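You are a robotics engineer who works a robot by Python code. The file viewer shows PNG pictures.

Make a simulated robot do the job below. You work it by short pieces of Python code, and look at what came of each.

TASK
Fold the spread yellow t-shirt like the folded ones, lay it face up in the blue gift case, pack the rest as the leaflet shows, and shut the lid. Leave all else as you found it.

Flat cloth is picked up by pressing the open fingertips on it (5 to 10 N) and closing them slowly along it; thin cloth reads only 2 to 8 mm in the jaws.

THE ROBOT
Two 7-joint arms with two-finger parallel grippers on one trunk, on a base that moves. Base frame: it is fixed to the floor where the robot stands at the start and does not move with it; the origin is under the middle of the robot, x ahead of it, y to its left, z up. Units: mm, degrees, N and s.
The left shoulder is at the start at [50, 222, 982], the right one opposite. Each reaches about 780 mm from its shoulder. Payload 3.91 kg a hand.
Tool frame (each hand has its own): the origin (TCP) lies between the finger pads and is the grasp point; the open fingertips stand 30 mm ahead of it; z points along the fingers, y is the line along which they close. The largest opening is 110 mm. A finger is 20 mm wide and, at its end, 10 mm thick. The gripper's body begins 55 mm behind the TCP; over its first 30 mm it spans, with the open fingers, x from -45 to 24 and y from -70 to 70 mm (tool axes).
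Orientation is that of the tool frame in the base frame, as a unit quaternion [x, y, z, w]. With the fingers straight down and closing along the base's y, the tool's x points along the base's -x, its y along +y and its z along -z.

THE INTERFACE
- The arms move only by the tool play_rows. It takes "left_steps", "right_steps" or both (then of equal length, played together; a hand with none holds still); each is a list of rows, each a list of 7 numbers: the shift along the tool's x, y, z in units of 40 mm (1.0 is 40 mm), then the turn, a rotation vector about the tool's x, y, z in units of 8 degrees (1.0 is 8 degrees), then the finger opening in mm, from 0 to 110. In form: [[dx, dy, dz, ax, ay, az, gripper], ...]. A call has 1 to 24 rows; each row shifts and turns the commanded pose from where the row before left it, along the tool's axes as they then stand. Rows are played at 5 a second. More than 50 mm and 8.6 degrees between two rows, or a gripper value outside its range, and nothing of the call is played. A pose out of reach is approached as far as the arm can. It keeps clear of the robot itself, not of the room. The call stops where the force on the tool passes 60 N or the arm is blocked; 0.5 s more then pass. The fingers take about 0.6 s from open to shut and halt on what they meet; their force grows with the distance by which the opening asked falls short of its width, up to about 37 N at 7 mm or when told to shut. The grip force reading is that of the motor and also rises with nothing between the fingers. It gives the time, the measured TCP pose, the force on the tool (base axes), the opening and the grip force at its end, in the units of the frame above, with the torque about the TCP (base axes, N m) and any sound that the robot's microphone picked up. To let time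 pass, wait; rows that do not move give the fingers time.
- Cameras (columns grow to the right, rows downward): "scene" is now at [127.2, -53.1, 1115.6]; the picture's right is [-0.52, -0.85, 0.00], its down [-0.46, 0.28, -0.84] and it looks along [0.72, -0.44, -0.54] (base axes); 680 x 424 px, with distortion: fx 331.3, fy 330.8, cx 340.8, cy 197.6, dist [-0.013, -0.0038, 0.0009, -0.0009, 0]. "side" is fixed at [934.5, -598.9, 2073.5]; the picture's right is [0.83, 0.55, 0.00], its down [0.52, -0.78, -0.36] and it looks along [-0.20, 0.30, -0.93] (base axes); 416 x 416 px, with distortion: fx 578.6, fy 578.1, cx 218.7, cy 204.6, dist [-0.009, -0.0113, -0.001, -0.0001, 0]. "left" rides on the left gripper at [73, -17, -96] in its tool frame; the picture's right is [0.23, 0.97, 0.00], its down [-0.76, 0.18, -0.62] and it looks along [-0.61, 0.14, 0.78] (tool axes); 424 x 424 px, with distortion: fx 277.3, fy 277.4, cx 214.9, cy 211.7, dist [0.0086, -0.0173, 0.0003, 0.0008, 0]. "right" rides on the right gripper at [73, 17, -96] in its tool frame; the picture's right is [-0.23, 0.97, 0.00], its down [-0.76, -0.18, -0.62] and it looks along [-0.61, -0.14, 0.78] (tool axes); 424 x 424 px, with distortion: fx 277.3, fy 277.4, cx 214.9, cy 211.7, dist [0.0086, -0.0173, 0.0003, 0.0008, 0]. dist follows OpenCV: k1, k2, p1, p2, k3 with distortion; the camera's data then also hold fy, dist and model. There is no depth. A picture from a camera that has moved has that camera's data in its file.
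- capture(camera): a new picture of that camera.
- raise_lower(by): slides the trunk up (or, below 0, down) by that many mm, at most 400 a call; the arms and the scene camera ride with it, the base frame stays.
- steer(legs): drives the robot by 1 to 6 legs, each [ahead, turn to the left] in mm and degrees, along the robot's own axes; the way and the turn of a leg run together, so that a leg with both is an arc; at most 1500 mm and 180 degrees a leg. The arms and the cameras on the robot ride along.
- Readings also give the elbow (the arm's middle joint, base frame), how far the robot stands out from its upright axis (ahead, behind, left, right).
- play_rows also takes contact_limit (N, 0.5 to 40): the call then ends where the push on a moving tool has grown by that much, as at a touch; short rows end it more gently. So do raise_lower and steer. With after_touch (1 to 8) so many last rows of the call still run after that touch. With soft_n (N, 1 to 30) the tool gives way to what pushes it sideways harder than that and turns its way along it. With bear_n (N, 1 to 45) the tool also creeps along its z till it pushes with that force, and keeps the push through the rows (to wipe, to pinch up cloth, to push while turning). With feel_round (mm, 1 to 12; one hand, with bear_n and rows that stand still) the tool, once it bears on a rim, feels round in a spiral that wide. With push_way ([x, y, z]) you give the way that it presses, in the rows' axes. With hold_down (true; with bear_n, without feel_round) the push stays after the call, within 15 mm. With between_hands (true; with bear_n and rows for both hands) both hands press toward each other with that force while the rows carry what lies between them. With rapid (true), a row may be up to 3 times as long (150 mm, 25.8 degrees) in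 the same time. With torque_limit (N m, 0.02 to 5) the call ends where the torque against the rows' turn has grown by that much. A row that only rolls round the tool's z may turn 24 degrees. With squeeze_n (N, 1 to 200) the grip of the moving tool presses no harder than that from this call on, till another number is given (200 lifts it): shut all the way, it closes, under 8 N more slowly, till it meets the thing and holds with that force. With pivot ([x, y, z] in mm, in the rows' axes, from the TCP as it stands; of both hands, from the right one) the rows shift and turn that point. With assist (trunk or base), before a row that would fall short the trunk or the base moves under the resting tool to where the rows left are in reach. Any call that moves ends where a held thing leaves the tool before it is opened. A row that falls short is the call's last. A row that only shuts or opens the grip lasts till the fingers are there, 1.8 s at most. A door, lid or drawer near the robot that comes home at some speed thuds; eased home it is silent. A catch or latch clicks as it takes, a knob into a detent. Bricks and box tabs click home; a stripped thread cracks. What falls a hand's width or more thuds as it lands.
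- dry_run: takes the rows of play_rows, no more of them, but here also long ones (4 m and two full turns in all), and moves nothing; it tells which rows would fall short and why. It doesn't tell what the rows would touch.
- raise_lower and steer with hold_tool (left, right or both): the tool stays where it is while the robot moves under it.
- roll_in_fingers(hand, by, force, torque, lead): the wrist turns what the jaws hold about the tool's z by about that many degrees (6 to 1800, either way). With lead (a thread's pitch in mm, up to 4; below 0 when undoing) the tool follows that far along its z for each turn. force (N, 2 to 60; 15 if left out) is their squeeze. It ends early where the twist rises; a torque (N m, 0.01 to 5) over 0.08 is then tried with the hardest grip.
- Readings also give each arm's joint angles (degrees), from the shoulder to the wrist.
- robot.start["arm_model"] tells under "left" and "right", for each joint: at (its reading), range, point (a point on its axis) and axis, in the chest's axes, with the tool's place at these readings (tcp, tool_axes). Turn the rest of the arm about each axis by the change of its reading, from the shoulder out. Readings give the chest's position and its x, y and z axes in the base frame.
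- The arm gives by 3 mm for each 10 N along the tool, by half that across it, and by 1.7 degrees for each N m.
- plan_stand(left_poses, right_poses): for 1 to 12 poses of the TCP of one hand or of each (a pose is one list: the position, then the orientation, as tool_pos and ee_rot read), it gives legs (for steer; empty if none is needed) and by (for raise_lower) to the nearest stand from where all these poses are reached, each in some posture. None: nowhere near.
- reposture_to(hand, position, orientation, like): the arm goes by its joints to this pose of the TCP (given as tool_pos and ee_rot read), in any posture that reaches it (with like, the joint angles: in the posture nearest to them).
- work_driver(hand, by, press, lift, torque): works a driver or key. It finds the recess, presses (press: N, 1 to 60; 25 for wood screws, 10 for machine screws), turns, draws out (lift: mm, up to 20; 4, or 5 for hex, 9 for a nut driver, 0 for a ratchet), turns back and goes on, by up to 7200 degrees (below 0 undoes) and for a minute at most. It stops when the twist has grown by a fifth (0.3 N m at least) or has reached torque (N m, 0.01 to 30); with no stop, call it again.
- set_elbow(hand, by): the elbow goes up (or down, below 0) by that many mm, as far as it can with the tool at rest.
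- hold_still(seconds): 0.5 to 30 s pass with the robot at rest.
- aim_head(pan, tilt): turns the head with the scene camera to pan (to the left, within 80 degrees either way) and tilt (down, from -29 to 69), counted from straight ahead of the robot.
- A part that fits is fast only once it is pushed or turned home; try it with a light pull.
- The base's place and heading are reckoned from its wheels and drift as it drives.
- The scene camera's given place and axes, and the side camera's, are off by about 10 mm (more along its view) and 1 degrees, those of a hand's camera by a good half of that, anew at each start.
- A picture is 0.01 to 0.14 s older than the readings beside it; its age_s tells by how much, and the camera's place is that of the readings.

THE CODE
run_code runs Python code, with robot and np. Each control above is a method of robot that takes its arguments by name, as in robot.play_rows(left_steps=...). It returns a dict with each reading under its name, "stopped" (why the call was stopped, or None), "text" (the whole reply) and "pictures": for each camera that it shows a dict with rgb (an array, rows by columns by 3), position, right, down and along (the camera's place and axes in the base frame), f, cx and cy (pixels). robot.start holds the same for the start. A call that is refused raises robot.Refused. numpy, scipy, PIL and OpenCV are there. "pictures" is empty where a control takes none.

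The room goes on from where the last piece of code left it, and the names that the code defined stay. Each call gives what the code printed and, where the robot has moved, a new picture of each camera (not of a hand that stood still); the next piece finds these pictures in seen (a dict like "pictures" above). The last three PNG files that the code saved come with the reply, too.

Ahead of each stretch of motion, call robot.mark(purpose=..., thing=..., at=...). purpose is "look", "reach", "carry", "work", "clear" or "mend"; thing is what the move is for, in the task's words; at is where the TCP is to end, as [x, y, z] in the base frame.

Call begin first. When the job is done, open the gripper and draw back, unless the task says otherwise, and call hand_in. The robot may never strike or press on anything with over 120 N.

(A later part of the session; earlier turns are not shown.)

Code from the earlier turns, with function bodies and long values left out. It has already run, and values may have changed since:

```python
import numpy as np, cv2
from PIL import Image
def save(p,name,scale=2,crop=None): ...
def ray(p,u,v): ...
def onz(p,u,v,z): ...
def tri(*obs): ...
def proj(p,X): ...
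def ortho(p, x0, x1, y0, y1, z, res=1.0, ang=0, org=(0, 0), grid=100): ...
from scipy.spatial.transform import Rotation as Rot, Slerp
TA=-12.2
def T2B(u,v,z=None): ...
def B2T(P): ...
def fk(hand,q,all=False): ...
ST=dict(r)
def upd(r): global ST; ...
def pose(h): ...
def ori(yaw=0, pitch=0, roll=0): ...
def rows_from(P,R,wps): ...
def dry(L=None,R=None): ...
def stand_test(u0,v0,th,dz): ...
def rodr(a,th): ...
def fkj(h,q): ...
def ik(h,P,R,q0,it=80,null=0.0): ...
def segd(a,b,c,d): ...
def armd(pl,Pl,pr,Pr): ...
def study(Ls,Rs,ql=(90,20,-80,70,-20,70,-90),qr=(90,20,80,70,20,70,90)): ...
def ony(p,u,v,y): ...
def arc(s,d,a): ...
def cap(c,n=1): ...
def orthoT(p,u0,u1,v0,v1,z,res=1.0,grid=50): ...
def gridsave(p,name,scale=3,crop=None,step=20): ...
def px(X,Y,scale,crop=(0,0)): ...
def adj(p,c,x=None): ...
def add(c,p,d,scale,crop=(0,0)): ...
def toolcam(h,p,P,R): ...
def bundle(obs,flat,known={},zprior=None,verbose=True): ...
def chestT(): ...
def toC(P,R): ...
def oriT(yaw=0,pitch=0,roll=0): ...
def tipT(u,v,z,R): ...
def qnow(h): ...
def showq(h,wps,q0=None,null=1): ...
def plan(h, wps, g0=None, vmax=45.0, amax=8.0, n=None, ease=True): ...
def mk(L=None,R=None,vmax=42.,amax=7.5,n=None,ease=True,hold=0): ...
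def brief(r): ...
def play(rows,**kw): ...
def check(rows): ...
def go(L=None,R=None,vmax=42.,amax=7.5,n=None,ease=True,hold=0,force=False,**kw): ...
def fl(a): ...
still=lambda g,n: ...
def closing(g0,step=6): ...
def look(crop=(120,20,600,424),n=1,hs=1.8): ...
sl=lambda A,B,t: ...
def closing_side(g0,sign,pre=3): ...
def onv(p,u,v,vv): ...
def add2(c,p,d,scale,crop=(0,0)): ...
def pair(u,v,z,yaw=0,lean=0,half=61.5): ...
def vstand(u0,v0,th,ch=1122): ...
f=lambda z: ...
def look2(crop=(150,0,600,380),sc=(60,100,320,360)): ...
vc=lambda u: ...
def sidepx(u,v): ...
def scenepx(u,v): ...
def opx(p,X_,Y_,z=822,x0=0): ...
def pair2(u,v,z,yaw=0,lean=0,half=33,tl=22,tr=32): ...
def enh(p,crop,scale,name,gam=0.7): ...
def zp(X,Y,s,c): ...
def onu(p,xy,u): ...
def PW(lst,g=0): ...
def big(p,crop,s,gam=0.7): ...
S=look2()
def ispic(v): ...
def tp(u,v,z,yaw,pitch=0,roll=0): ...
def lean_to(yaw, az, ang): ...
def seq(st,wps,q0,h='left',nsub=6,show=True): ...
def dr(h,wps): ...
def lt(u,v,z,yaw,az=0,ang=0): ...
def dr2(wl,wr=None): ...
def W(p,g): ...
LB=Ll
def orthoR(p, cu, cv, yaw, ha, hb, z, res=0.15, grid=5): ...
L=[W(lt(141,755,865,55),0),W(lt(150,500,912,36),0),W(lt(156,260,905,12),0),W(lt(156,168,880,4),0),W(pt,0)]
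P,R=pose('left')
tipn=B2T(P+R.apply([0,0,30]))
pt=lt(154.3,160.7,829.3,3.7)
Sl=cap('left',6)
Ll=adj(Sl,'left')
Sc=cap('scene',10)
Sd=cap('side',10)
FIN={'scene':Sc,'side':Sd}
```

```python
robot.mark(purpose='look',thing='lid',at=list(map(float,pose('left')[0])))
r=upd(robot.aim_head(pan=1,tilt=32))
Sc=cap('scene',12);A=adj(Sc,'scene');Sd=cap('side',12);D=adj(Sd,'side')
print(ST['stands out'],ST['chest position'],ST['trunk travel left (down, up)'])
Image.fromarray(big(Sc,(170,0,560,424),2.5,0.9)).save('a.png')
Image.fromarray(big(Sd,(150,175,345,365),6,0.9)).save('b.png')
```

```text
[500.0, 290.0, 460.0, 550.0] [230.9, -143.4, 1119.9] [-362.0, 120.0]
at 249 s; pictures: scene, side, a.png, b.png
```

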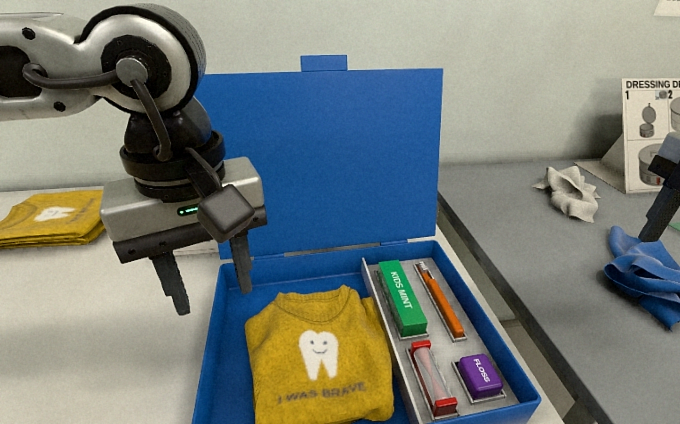

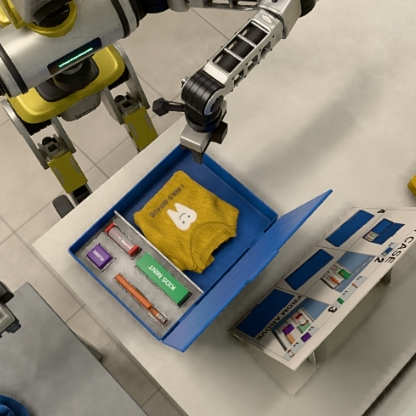

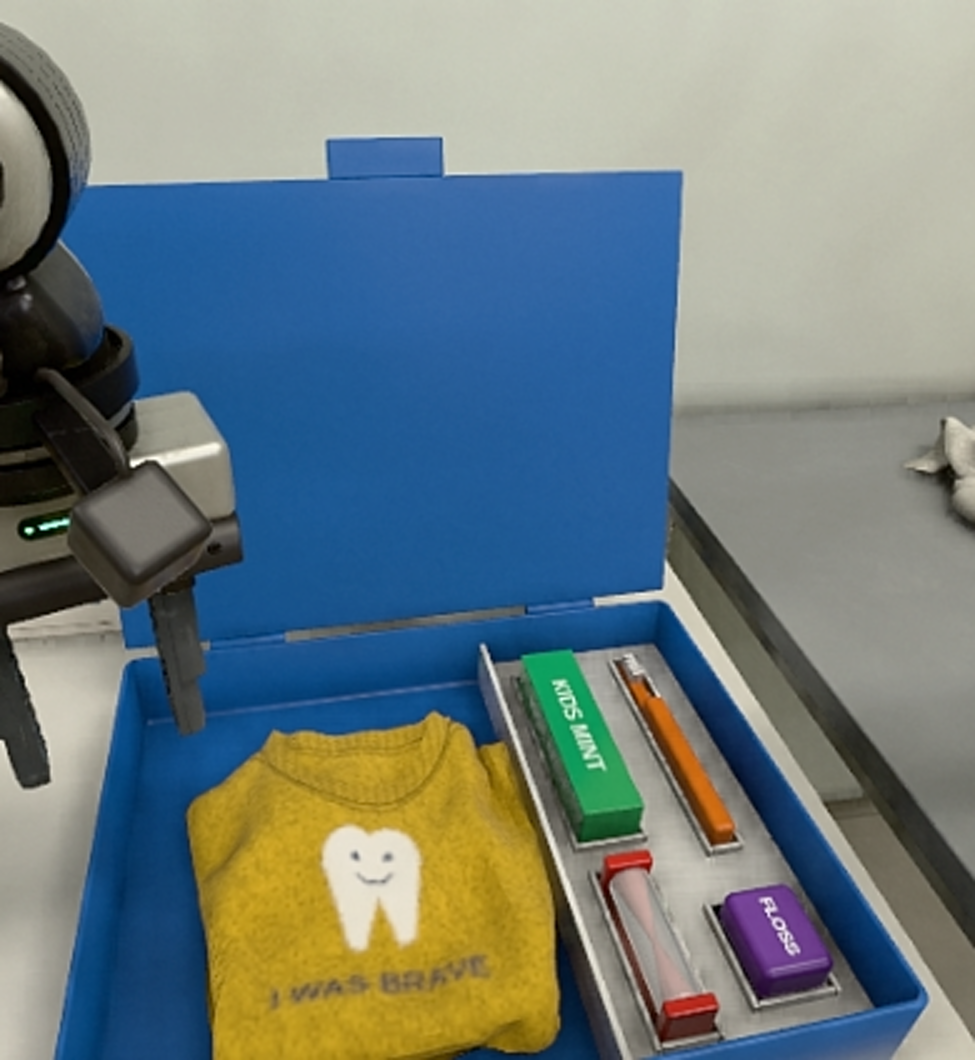

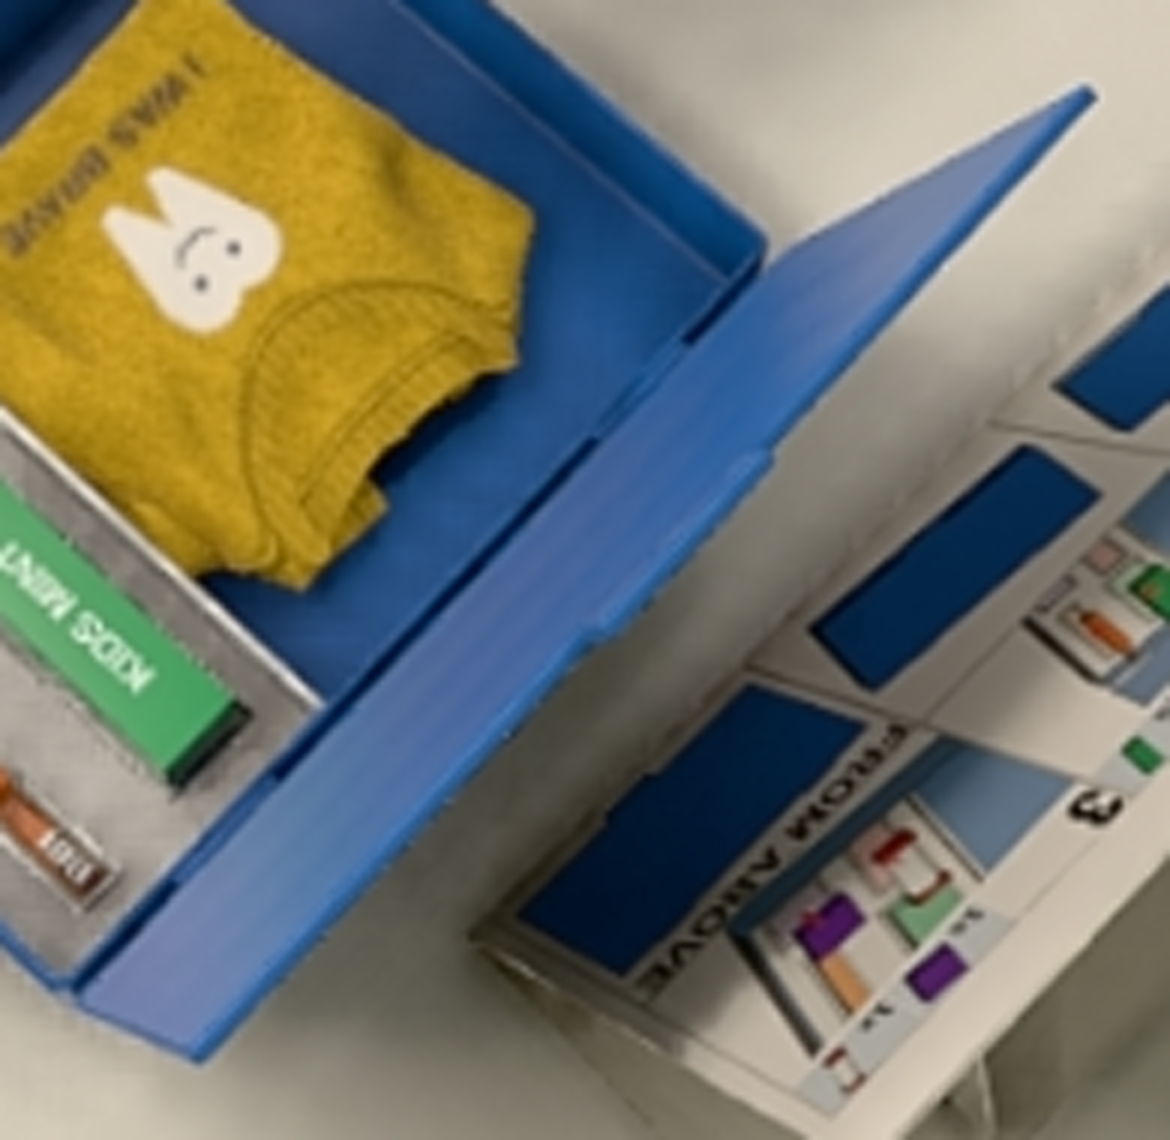

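```python
ca=(170,0);cd=(150,175)
for nm,a,b in(('tabTL',(327,139),(762,452)),('tabTR',(442,137),(592,628)),('lidTR',(682,171),(195,1053)),('lidBR',(663,589),(76,993)),('lidBL',(126,648),(778,254)),
  ('hingeL-r',(285,637),(595,438)),('hingeR-l',(527,610),(277,775)),('hingeR-r',(594,602),(177,880))):
    x,e=tri((A,*zp(*a,2.5,ca)),(D,*zp(*b,6,cd)));print(nm,B2T(x).round(1),e)
# points on the lid's plane
def onplane(p,xy,P0,n):
    o,d=ray(p,*xy);return o+d*((P0-o)@n)/(d@n)
for ang in(16,17,18):
  H=T2B(372,262,865);Rl=Rot.from_euler('z',TA+3.0,degrees=True);n=Rl.apply([np.cos(np.radians(ang)),0,-np.sin(np.radians(ang))]);up=Rl.apply([np.sin(np.radians(ang)),0,np.cos(np.radians(ang))]);ax=Rl.apply([0,1,0])
  print(ang,[(nm,round(float((x:=onplane(A,zp(*a,2.5,ca),H,n)-H)@up),1),round(float(x@ax),1)) for nm,a in(('tabTL',(327,139)),('tabTR',(442,137)),('tabBL',(329,179)),('lidTR',(682,171)),('lidBR',(663,589)),('lidBL',(126,648)))])
A2=adj(FIN['scene'],'scene')
for nm,a in(('FL',(7,663)),('FR',(1153,508)),('BL',(68,70)),('BR',(850,5))): print(nm,[B2T(onz(A2,*zp(*a,3.6,(215,130)),z)).round(1) for z in(858,861)])
LF=Ll
for nm,a in(('rim outer near',(460,118)),('rim outer near2',(100,5))): pass
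```

```text
tabTL [ 450.1  300.2 1163.4] [1.2, 1.2]
tabTR [ 452.1  232.5 1163.4] [1.9, 1.9]
lidTR [ 456.    80.6 1142.2] [1.3, 1.3]
lidBR [378.5  78.7 871.7] [1.2, 1.2]
lidBL [361.6 447.2 869.5] [2.6, 2.6]
hingeL-r [363.5 346.8 867.3] [0.8, 0.8]
hingeR-l [371.7 179.7 867.7] [1.1, 1.1]
hingeR-r [374.2 130.2 868. ] [1.7, 1.7]
16 [('tabTL', 310.0, 34.9), ('tabTR', 309.8, -33.1), ('tabBL', 288.0, 35.3), ('lidTR', 287.5, -186.5), ('lidBR', 3.8, -184.4), ('lidBL', 4.0, 188.4)]
17 [('tabTL', 310.7, 34.5), ('tabTR', 310.6, -34.2), ('tabBL', 288.5, 35.0), ('lidTR', 288.0, -189.0), ('lidBR', 3.7, -184.4), ('lidBL', 3.9, 188.4)]
18 [('tabTL', 311.6, 34.2), ('tabTR', 311.5, -35.3), ('tabBL', 289.1, 34.7), ('lidTR', 288.6, -191.4), ('lidBR', 3.7, -184.4), ('lidBL', 3.9, 188.4)]
FL [array([ 78.8, 434.1, 858. ]), array([ 77.5, 433.1, 861. ])]
FR [array([ 99.4,  59.6, 858. ]), array([ 97.9,  61.7, 861. ])]
BL [array([362.4, 451.6, 858. ]), array([358.6, 450.5, 861. ])]
BR [array([381.5,  74.7, 858. ]), array([377.6,  76.7, 861. ])]
at 249 s; pictures: none, as the robot has not moved
```

```python
HG=T2B(372,263,865.5);RC=Rot.from_euler('z',TA+3.0,degrees=True)
ea=RC.apply([-1,0,0]);eb=RC.apply([0,1,0]);ez=np.array([0,0,1.])
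def fork(phi,r=303,depth=18,margin=11,back=0,HG_=None):
    H=HG if HG_ is None else HG_
    t=np.clip(phi/106,0,1);al=np.radians(46-8*t);ga=np.radians(10+16*t);p=np.radians(phi)
    zt=-(np.cos(al)*np.cos(ga)*eb+np.cos(al)*np.sin(ga)*ea+np.sin(al)*ez)
    d=np.cos(p)*ea+np.sin(p)*ez;n=-np.sin(p)*ea+np.cos(p)*ez
    sb=zt@n;cb=np.sqrt(1-sb*sb);yn=(n-sb*zt)/cb
    xt=np.cross(yn,zt);xt*=np.sign(xt@d);yt=np.cross(zt,xt)
    R=Rot.from_matrix(np.array([xt,yt,zt]).T)
    E=H+r*d+34*eb-2*n
    tip=E+(depth-back)*zt-yn*(depth/2*sb/cb)
    w=depth*abs(sb/cb)+4.5/cb+margin
    return tip-30*zt,R,float(w)
for ph in(106,90,70,50,30,12,0):
    P,R,w=fork(ph);print(ph,B2T(P+R.apply([0,0,30])).round(0),'wrist',B2T(P-R.apply([0,0,190])).round(0),round(w))
pre=fork(106,back=50)
mid=(T2B(290,370,1120),sl(pose('left')[1],pre[1],0.55))
dr('left',[mid,pre]+[fork(ph) for ph in(106,95,85,70,55,40,25,12,5,0,-3)])
q=showq('left',[mid,pre]+[fork(ph) for ph in(106,85,55,25,12,0)],null=0)
```

```text
106 [ 454.  286. 1146.] wrist [ 370.  438. 1281.] 27
90 [ 372.  284. 1157.] wrist [ 295.  436. 1296.] 22
70 [ 270.  279. 1138.] wrist [ 203.  432. 1281.] 16
50 [ 181.  274. 1085.] wrist [ 124.  426. 1233.] 21
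30 [ 115.  269. 1006.] wrist [  67.  420. 1158.] 27
12 [ 81. 264. 919.] wrist [  41.  415. 1075.] 33
0 [ 72. 262. 857.] wrist [  38.  411. 1015.] 36
   left hand would fall short: row 10 (row 10: joint 4 at its end (1 is at the shoulder); short by 45.0 mm and 11.0 degrees; another posture of the arm reaches the last pose; with assist the robot looks for a place from which the rows are in reach)
left [488. 116.   0.] [111.  42. -89.  89. -61.  77. -51.] 0.0 elbow [268. 408.  82.]
left [625. 109.  75.] [111.  32. -89.  63. -62.  59. -23.] 0.1 elbow [296. 361.  96.]
left [649.  78.  45.] [108.  25. -90.  58. -63.  56. -25.] 0.1 elbow [314. 332.  84.]
left [544.  58.  54.] [114.  38. -91.  88. -69.  53. -22.] 0.1 elbow [277. 388. 100.]
left [404.  28.   1.] [118.  47. -94. 122. -81.  48. -16.] 0.0 elbow [245. 424. 101.]
left [ 310.    6. -116.] [ 109.   43. -104.  143. -117.   43.   -9.] 0.0 elbow [269. 412.  72.]
left [ 289.   -0. -179.] [ 100.   39. -112.  144. -138.   44.  -13.] 7.0 elbow [291. 394.  35.]
left [ 282.   -4. -241.] [  92.   35. -121.  141. -155.   43.  -24.] 0.0 elbow [304. 378.   0.]
at 249 s; pictures: scene, side
```

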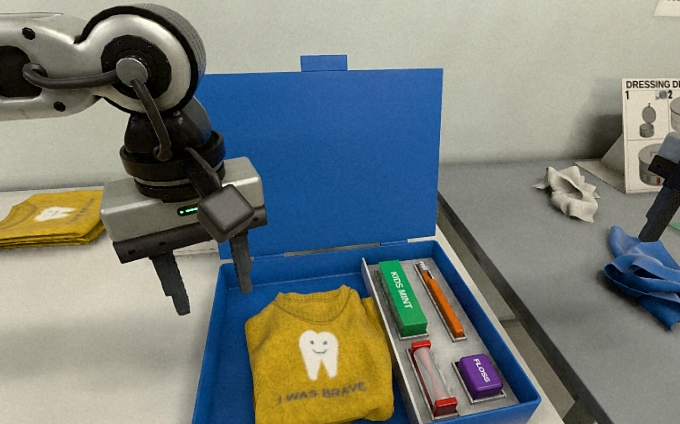

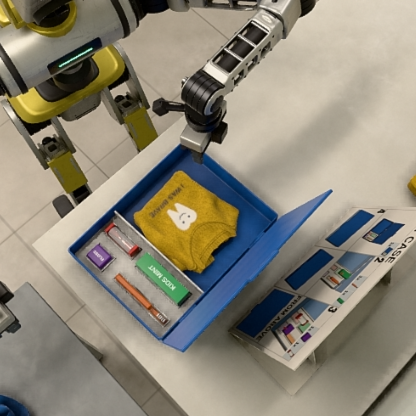

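```python
def fork(phi,r=303,depth=18,margin=11,back=0,HG_=None):
    H=HG if HG_ is None else HG_
    t=np.clip(phi/106,0,1);al=np.radians(56-18*t**1.3);ga=np.radians(3+23*t**1.3);p=np.radians(phi)
    zt=-(np.cos(al)*np.cos(ga)*eb+np.cos(al)*np.sin(ga)*ea+np.sin(al)*ez)
    d=np.cos(p)*ea+np.sin(p)*ez;n=-np.sin(p)*ea+np.cos(p)*ez
    sb=zt@n;cb=np.sqrt(1-sb*sb);yn=(n-sb*zt)/cb
    xt=np.cross(yn,zt);xt*=np.sign(xt@d);yt=np.cross(zt,xt)
    R=Rot.from_matrix(np.array([xt,yt,zt]).T)
    E=H+r*d+34*eb-2*n
    tip=E+(depth-back)*zt-yn*(depth/2*sb/cb)
    w=depth*abs(sb/cb)+4.5/cb+margin
    return tip-30*zt,R,float(w)
for ph in(106,90,70,50,30,12,0):
    P,R,w=fork(ph);print(ph,B2T(P+R.apply([0,0,30])).round(0),'wrist',B2T(P-R.apply([0,0,190])).round(0),round(w))
pre=fork(106,back=50)
mid=(T2B(290,370,1120),sl(pose('left')[1],pre[1],0.55))
dr('left',[mid,pre]+[fork(ph) for ph in(106,95,85,70,55,40,30,22,16,10,5,0,-3)])
q=showq('left',[mid,pre]+[fork(ph) for ph in(106,85,55,25,12,0)],null=0)
```

```text
106 [ 454.  286. 1146.] wrist [ 370.  438. 1281.] 27
90 [ 371.  284. 1156.] wrist [ 303.  434. 1302.] 21
70 [ 270.  280. 1137.] wrist [ 218.  425. 1294.] 17
50 [ 181.  274. 1084.] wrist [ 144.  413. 1251.] 23
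30 [ 115.  269. 1005.] wrist [  91.  400. 1179.] 32
12 [ 80. 263. 918.] wrist [  64.  388. 1098.] 42
0 [ 70. 260. 856.] wrist [  57.  382. 1038.] 46
   every row is in reach
left [488. 116.   0.] [111.  42. -89.  89. -61.  77. -51.] 0.0 elbow [268. 408.  82.]
left [625. 109.  75.] [111.  32. -89.  63. -62.  59. -23.] 0.1 elbow [296. 361.  96.]
left [649.  78.  45.] [108.  25. -90.  58. -63.  56. -25.] 0.1 elbow [314. 332.  84.]
left [545.  58.  55.] [114.  36. -90.  84. -66.  58. -25.] 0.1 elbow [282. 380. 102.]
left [407.  28.   3.] [117.  43. -91. 116. -72.  55. -23.] 0.0 elbow [256. 411. 103.]
left [ 314.    3. -114.] [ 110.   40. -101.  136.  -95.   47.  -24.] 0.1 elbow [278. 397.  80.]
left [ 293.   -5. -177.] [ 104.   35. -108.  138. -113.   45.  -30.] 0.1 elbow [300. 376.  55.]
left [ 283.  -10. -239.] [  97.   30. -117.  136. -129.   42.  -43.] 0.1 elbow [316. 355.  25.]
at 249 s; pictures: scene, side
```

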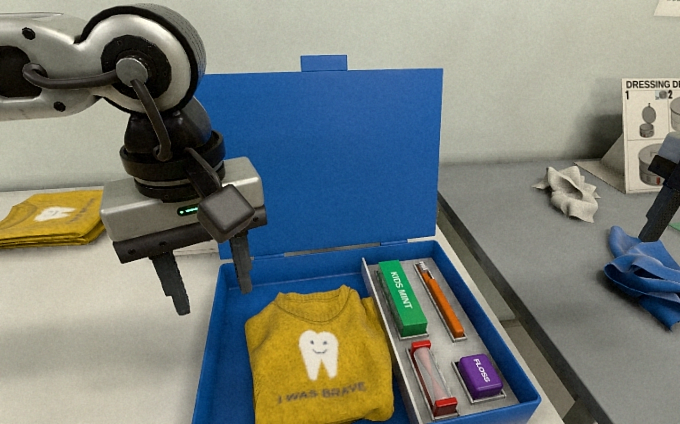

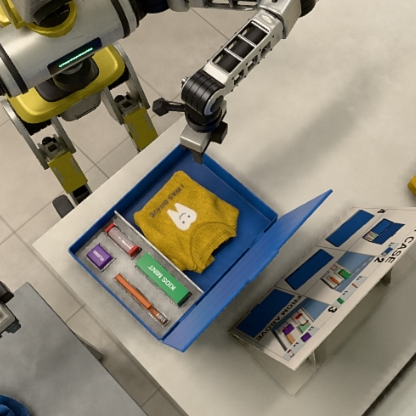

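```python
R0=pose('left')[1]
L=[(T2B(265,385,1125),sl(R0,pre[1],0.5),44),(T2B(365,362,1200),sl(R0,pre[1],0.85),42),(pre[0],pre[1],42)]
robot.mark(purpose='reach',thing='lid',at=list(map(float,fork(106)[0])))
r=go(L,None,vmax=40,hold=1)
Sl=cap('left',8);Ll=adj(Sl,'left');Sc=cap('scene',8);A=adj(Sc,'scene');Sd=cap('side',6);D=adj(Sd,'side')
im=big(Sl,(0,0,424,300),3,0.9).copy()
def lidpt(r,b,phi=106,dn=0,H=None):
    H=HG if H is None else H;p=np.radians(phi);return H+r*(np.cos(p)*ea+np.sin(p)*ez)+b*eb+dn*(-np.sin(p)*ea+np.cos(p)*ez)
for rr,b in((309.5,34),(309.5,-34),(287,34),(287,-34),(287,-186)):
    c=(proj(Ll,lidpt(rr,b,dn=-2))[0]+0.5)*3;cv2.circle(im,tuple(int(t) for t in c),4,(255,0,0),-1)
Image.fromarray(im).save('c.png')
Image.fromarray(big(Sc,(220,0,400,120),6,0.9)).save('a.png')
```

```text
dry: every row is in reach
t 252.8 stopped: None
  left tipT [ 435.8  321.  1176.1] F [-1.5, -2.3, 1.5] w 41.1 gf 0.0 q [111.0, 31.0, -88.0, 62.0, -62.0, 60.0, -24.0]
  right tipT [ 170.8 -110.1  989.9] F [0.7, 1.0, 0.9] w 49.8 gf 0.1 q [92.0, 66.0, -76.0, 93.0, 92.0, -106.0, -72.0]
   ["left joints allow a turn about the tool's z of: [150.0, -220.0]"]
at 253 s; pictures: scene, left, side, c.png, a.png
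```

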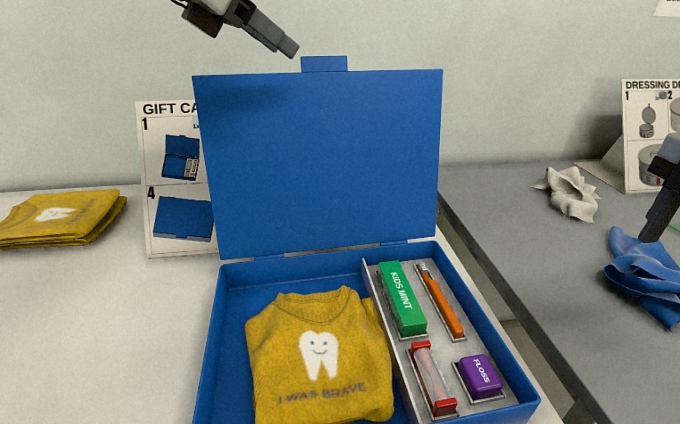

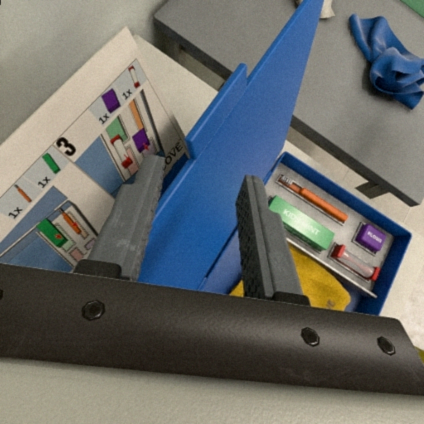

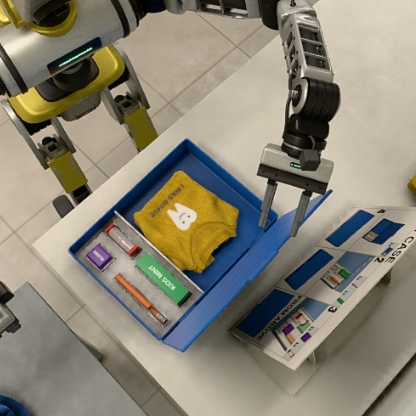

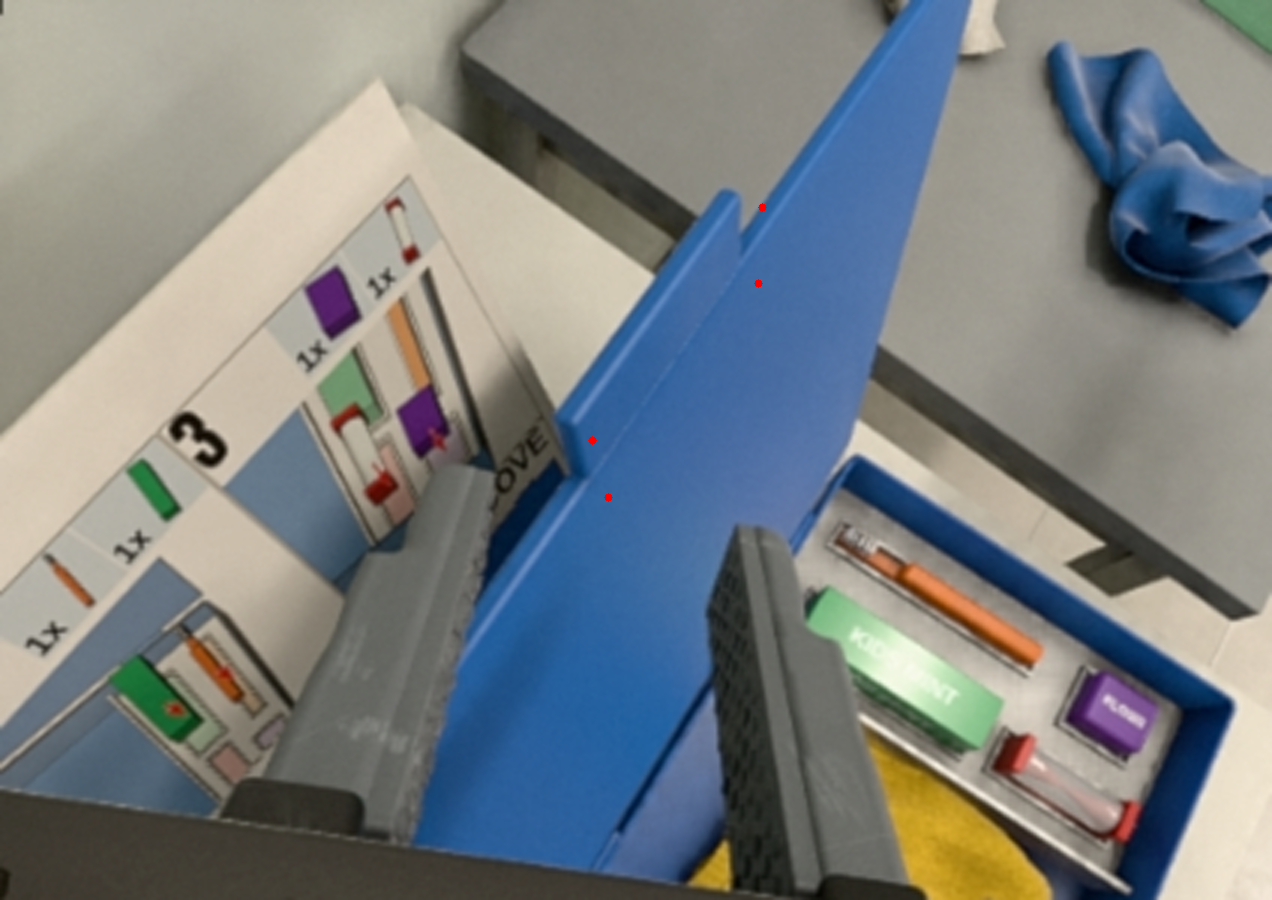

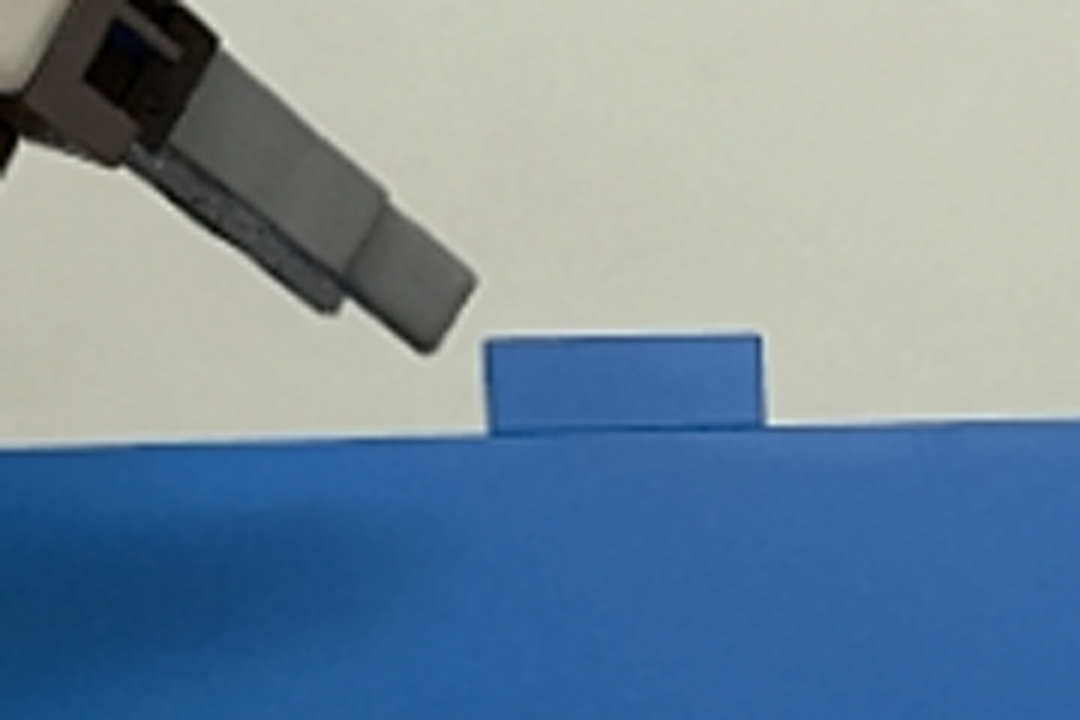

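```python
X=[]
for nm,a,b in(('TL',(574,422),(486,340)),('TR',(740,197),(761,335)),('BL',(587,476),(491,435)),('BR',(742,258),(766,428))):
    x,e=tri((Ll,*zp(*a,3,(0,0))),(A,*zp(*b,6,(220,0))));X.append(x);w=x-HG
    print(nm,B2T(x).round(1),e,'r',np.hypot(w@ea,w@ez).round(1),'phi',np.degrees(np.arctan2(w@ez,w@ea)).round(2),'b',(w@eb).round(1))
# case rim as the left camera saw it while placing
for nm,p,a,s,c in(('front rim outer (floss view)',None,None,None,None),): pass
for a in((1231,702),(855,455)):
    print([B2T(onz(Ll,*zp(*a,3,(0,0)),z)).round(1) for z in(858,861)])
Image.fromarray(np.hstack([orthoT(adj(S['left'],'left'),300,400,380,480,861,0.25,grid=10)])).save('a.png') if False else None
Image.fromarray(orthoT(LB,60,380,50,220,861,0.4,grid=10)).save('b.png')
```

```text
TL [ 458.7  300.8 1162.6] [0.6, 0.6] r 310.0 phi 106.6 b 33.2
TR [ 462.5  233.2 1162.1] [0.1, 0.1] r 309.6 phi 106.67 b -34.5
BL [ 453.8  300.6 1141.4] [0.9, 0.9] r 288.3 phi 106.87 b 33.3
BR [ 457.7  231.3 1141.6] [1.2, 1.2] r 288.6 phi 106.92 b -36.2
[array([104.8,  59.8, 858. ]), array([106.8,  61.8, 861. ])]
[array([385.3,  75.4, 858. ]), array([385.5,  77.3, 861. ])]
at 253 s; pictures: b.png
```

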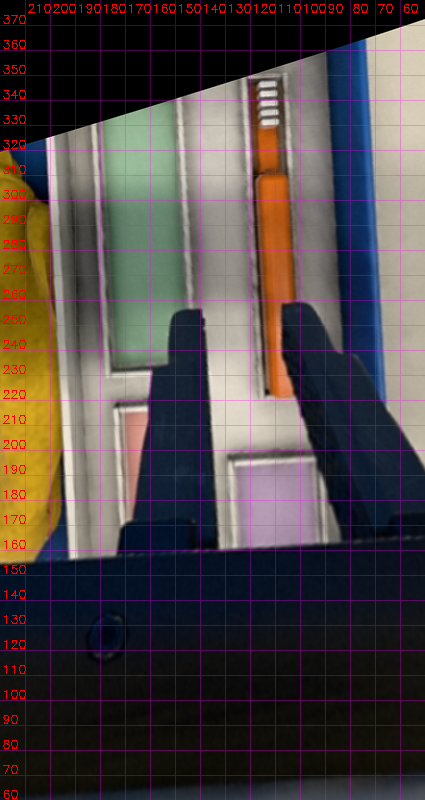

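```python
print(B2T(LF['position']).round(1))
Image.fromarray(np.hstack([orthoT(LF,70,130,110,230,z,0.2,grid=5) for z in(860,820)])).save('b.png')
```

```text
[ 74.8 145.4 954.4]
at 253 s; pictures: b.png
```

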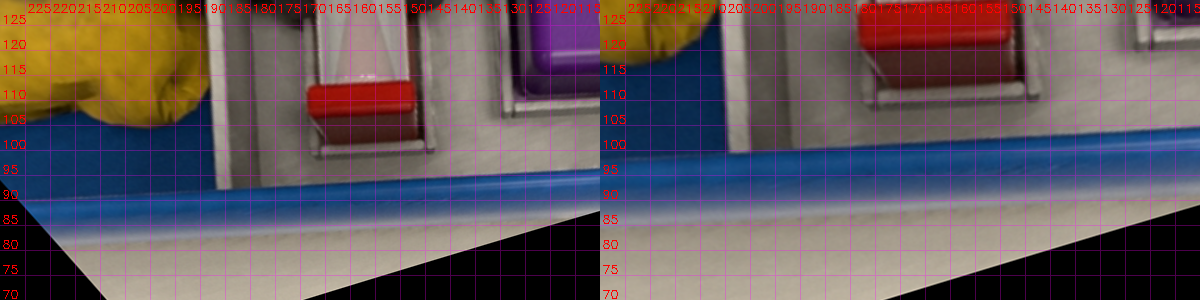

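```python
f0=fork(107.5,r=303)
robot.mark(purpose='work',thing='lid',at=list(map(float,fork(0,r=304.5)[0])))
f1=fork(107.5,r=303,back=25)
r=go([(f1[0],f1[1],40),(f0[0],f0[1],31)],None,vmax=18)
L=[fork(ph,r=303) for ph in(103,98,93,88,82,76,70)]
r=go(L,None,vmax=22,hold=1)
Sl=cap('left',4);Ll=adj(Sl,'left');Sc=cap('scene',4);A=adj(Sc,'scene')
Image.fromarray(big(Sl,(60,40,360,300),3,0.9)).save('c.png')
```

```text
dry: every row is in reach
t 253.9 stopped: None
  left tipT [ 462.2  286.7 1144. ] F [-1.3, -1.6, 3.1] w 32.1 gf 0.2 q [106.0, 24.0, -88.0, 54.0, -63.0, 57.0, -26.0]
  right tipT [ 171.  -110.3  989.7] F [0.4, 1.0, 0.9] w 49.8 gf 0.0 q [92.0, 66.0, -76.0, 93.0, 92.0, -106.0, -72.0]
   ["left joints allow a turn about the tool's z of: [150.0, -220.0]"]
dry: every row is in reach
t 256.5 stopped: None
  left tipT [ 268.6  278.6 1136.1] F [0.4, 0.0, 2.1] w 17.4 gf 0.1 q [117.0, 40.0, -92.0, 102.0, -68.0, 57.0, -24.0]
  right tipT [ 170.8 -110.4  989.7] F [0.4, -0.5, 1.3] w 49.8 gf 0.0 q [92.0, 66.0, -76.0, 93.0, 92.0, -106.0, -72.0]
   ["left joints allow a turn about the tool's z of: [150.0, -240.0]"]
at 257 s; pictures: scene, left, side, c.png
```

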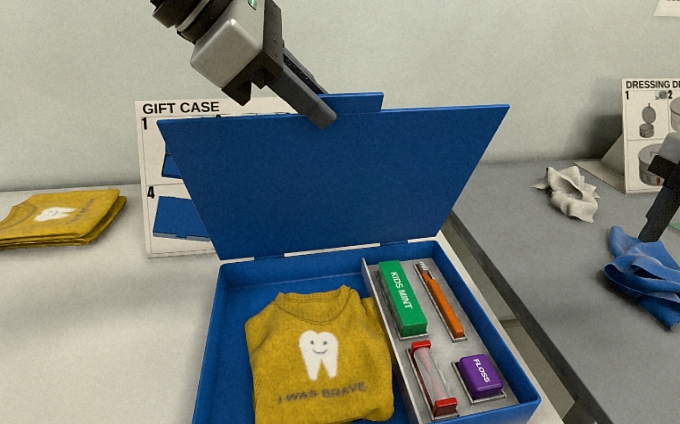

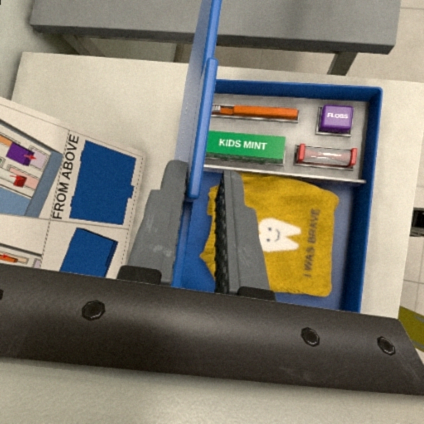

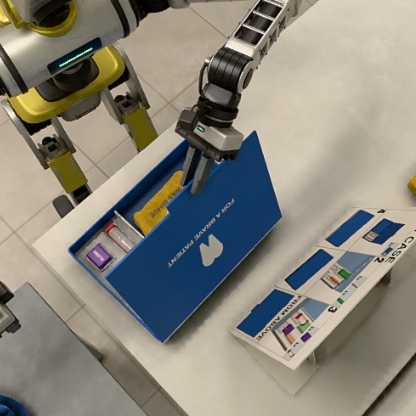

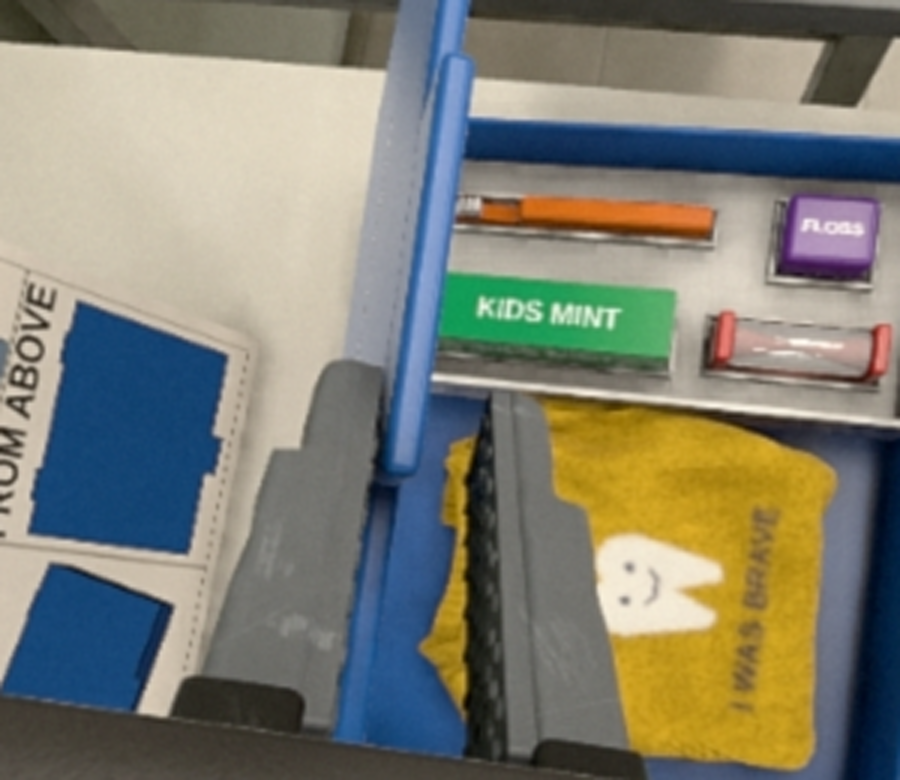

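```python
L=[fork(ph,r=303+1.5*(70-ph)/70) for ph in(63,56,49,42,35,28,21,15,10)]
r=go(L,None,vmax=26,hold=1)
Sl=cap('left',6);Ll=adj(Sl,'left');Sd=cap('side',6)
im=big(Sl,(40,20,380,300),3,0.9).copy()
Image.fromarray(im).save('c.png')
Image.fromarray(big(Sd,(50,90,290,360),3.5,0.9)).save('b.png')
```

```text
dry: every row is in reach
t 260.3 stopped: None
  left tipT [ 76.2 263.6 908.1] F [-1.1, -1.3, 2.0] w 43.8 gf 0.7 q [103.0, 34.0, -110.0, 138.0, -115.0, 44.0, -33.0]
  right tipT [ 170.9 -110.2  989.8] F [-0.1, -1.1, 0.9] w 49.8 gf 0.0 q [92.0, 66.0, -76.0, 93.0, 92.0, -106.0, -72.0]
   ["left joints allow a turn about the tool's z of: [200.0, -250.0]"]
at 260 s; pictures: scene, left, side, c.png, b.png
```

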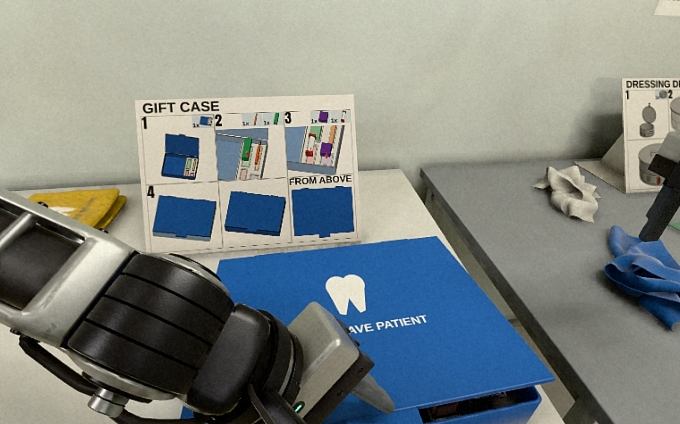

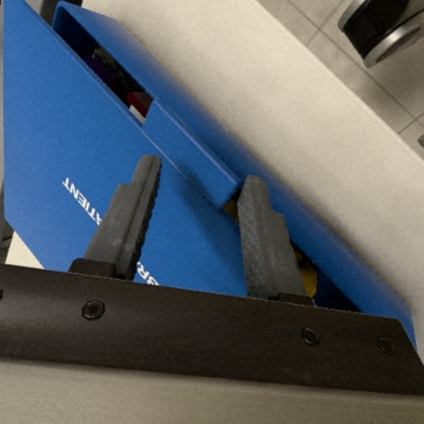

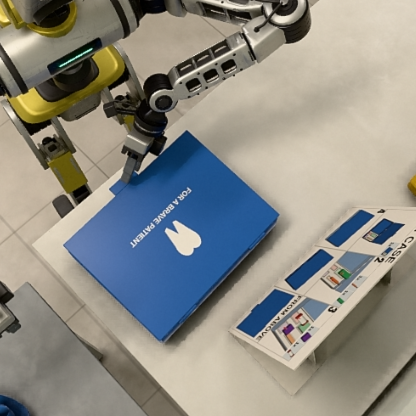

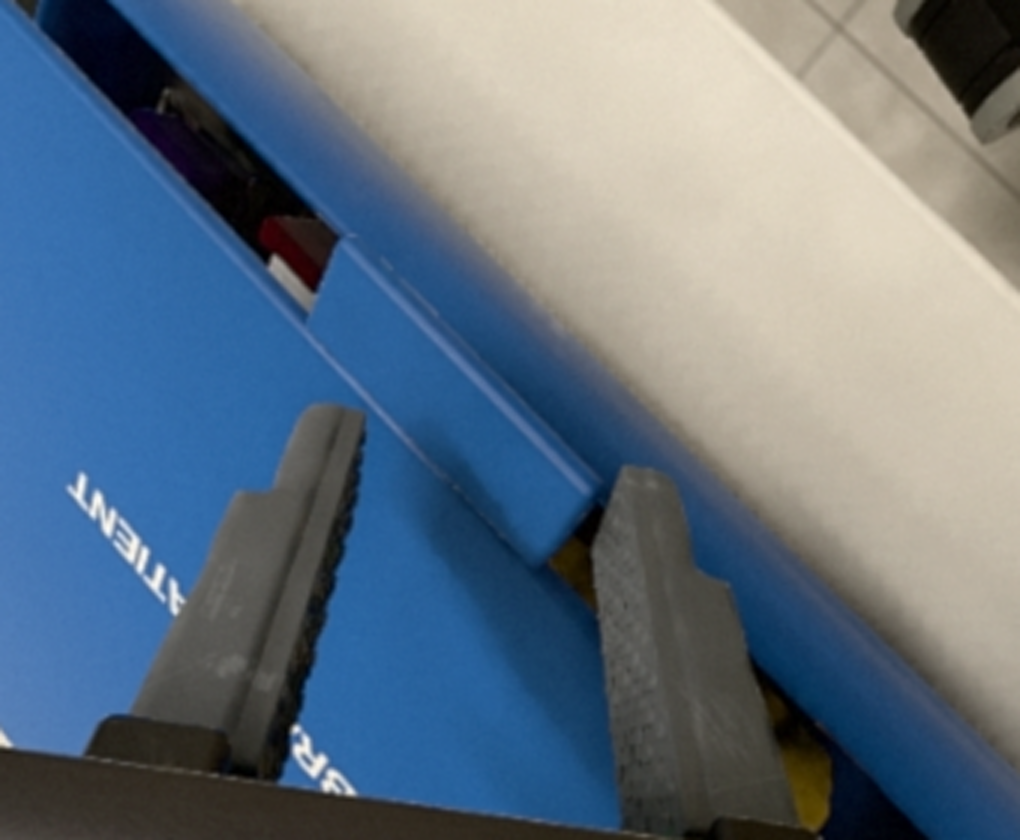

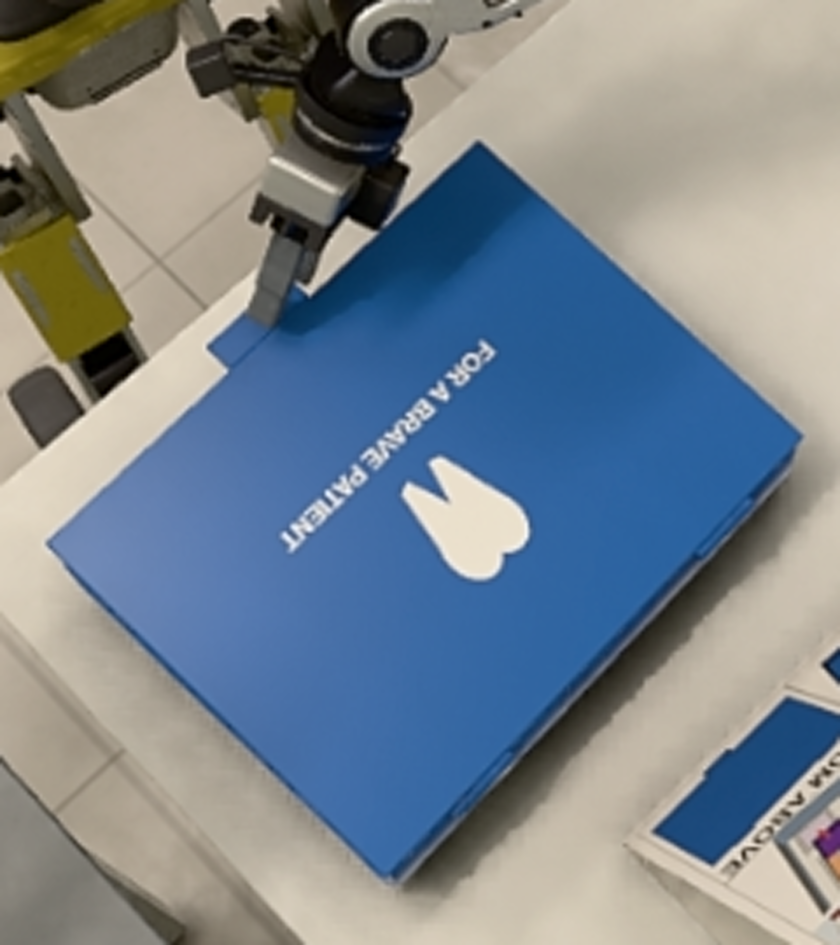

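```python
P,R=pose('left')
L=[(P+1.5*ea-3*eb-14*ez,R,43.8),(P+3.2*ea-3.5*eb-34*ez,R,43.8),(P+3.5*ea-3.5*eb-52*ez,R,43.8)]
r=go(L,None,n=9,hold=1);print(r['text'][-400:])
Sl=cap('left',6);Ll=adj(Sl,'left');Sd=cap('side',6);Sr=cap('right',6)
Image.fromarray(big(Sl,(40,20,380,300),3,0.8)).save('c.png')
Image.fromarray(big(Sd,(50,90,290,360),3.5,0.9)).save('b.png')
Image.fromarray(big(Sr,(60,130,360,300),4,0.8)).save('a.png')
```

```text
dry: every row is in reach
t 262.5 stopped: None
  left tipT [ 73.4 259.9 856.2] F [-0.7, -2.7, 4.0] w 43.8 gf 0.5 q [94.0, 32.0, -114.0, 136.0, -129.0, 44.0, -28.0]
  right tipT [ 170.9 -110.2  989.8] F [0.6, -0.7, 0.5] w 49.8 gf 0.0 q [92.0, 66.0, -76.0, 93.0, 92.0, -106.0, -72.0]
   ["left joints allow a turn about the tool's z of: [200.0, -260.0]", 'heard: click']
.5]
right_elbow: [233.0, -665.0, 1130.1]
left joints allow a turn about the tool's z of: [200.0, -260.0]
trunk travel left (down, up): [-362.0, 120.0]
robot x, y, heading: [229.2, -140.9, -20.8]
stands out: [500.0, 290.0, 430.0, 550.0]
chest position: [230.9, -143.3, 1120.6]
chest axes: [[0.9337, -0.3582, 0.0], [0.3582, 0.9337, -0.0001], [0.0, 0.0001, 1.0]]
head pan, tilt: [1.1, 31.9]
heard: click
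at 262 s; pictures: scene, left, side, c.png, b.png, a.png
```

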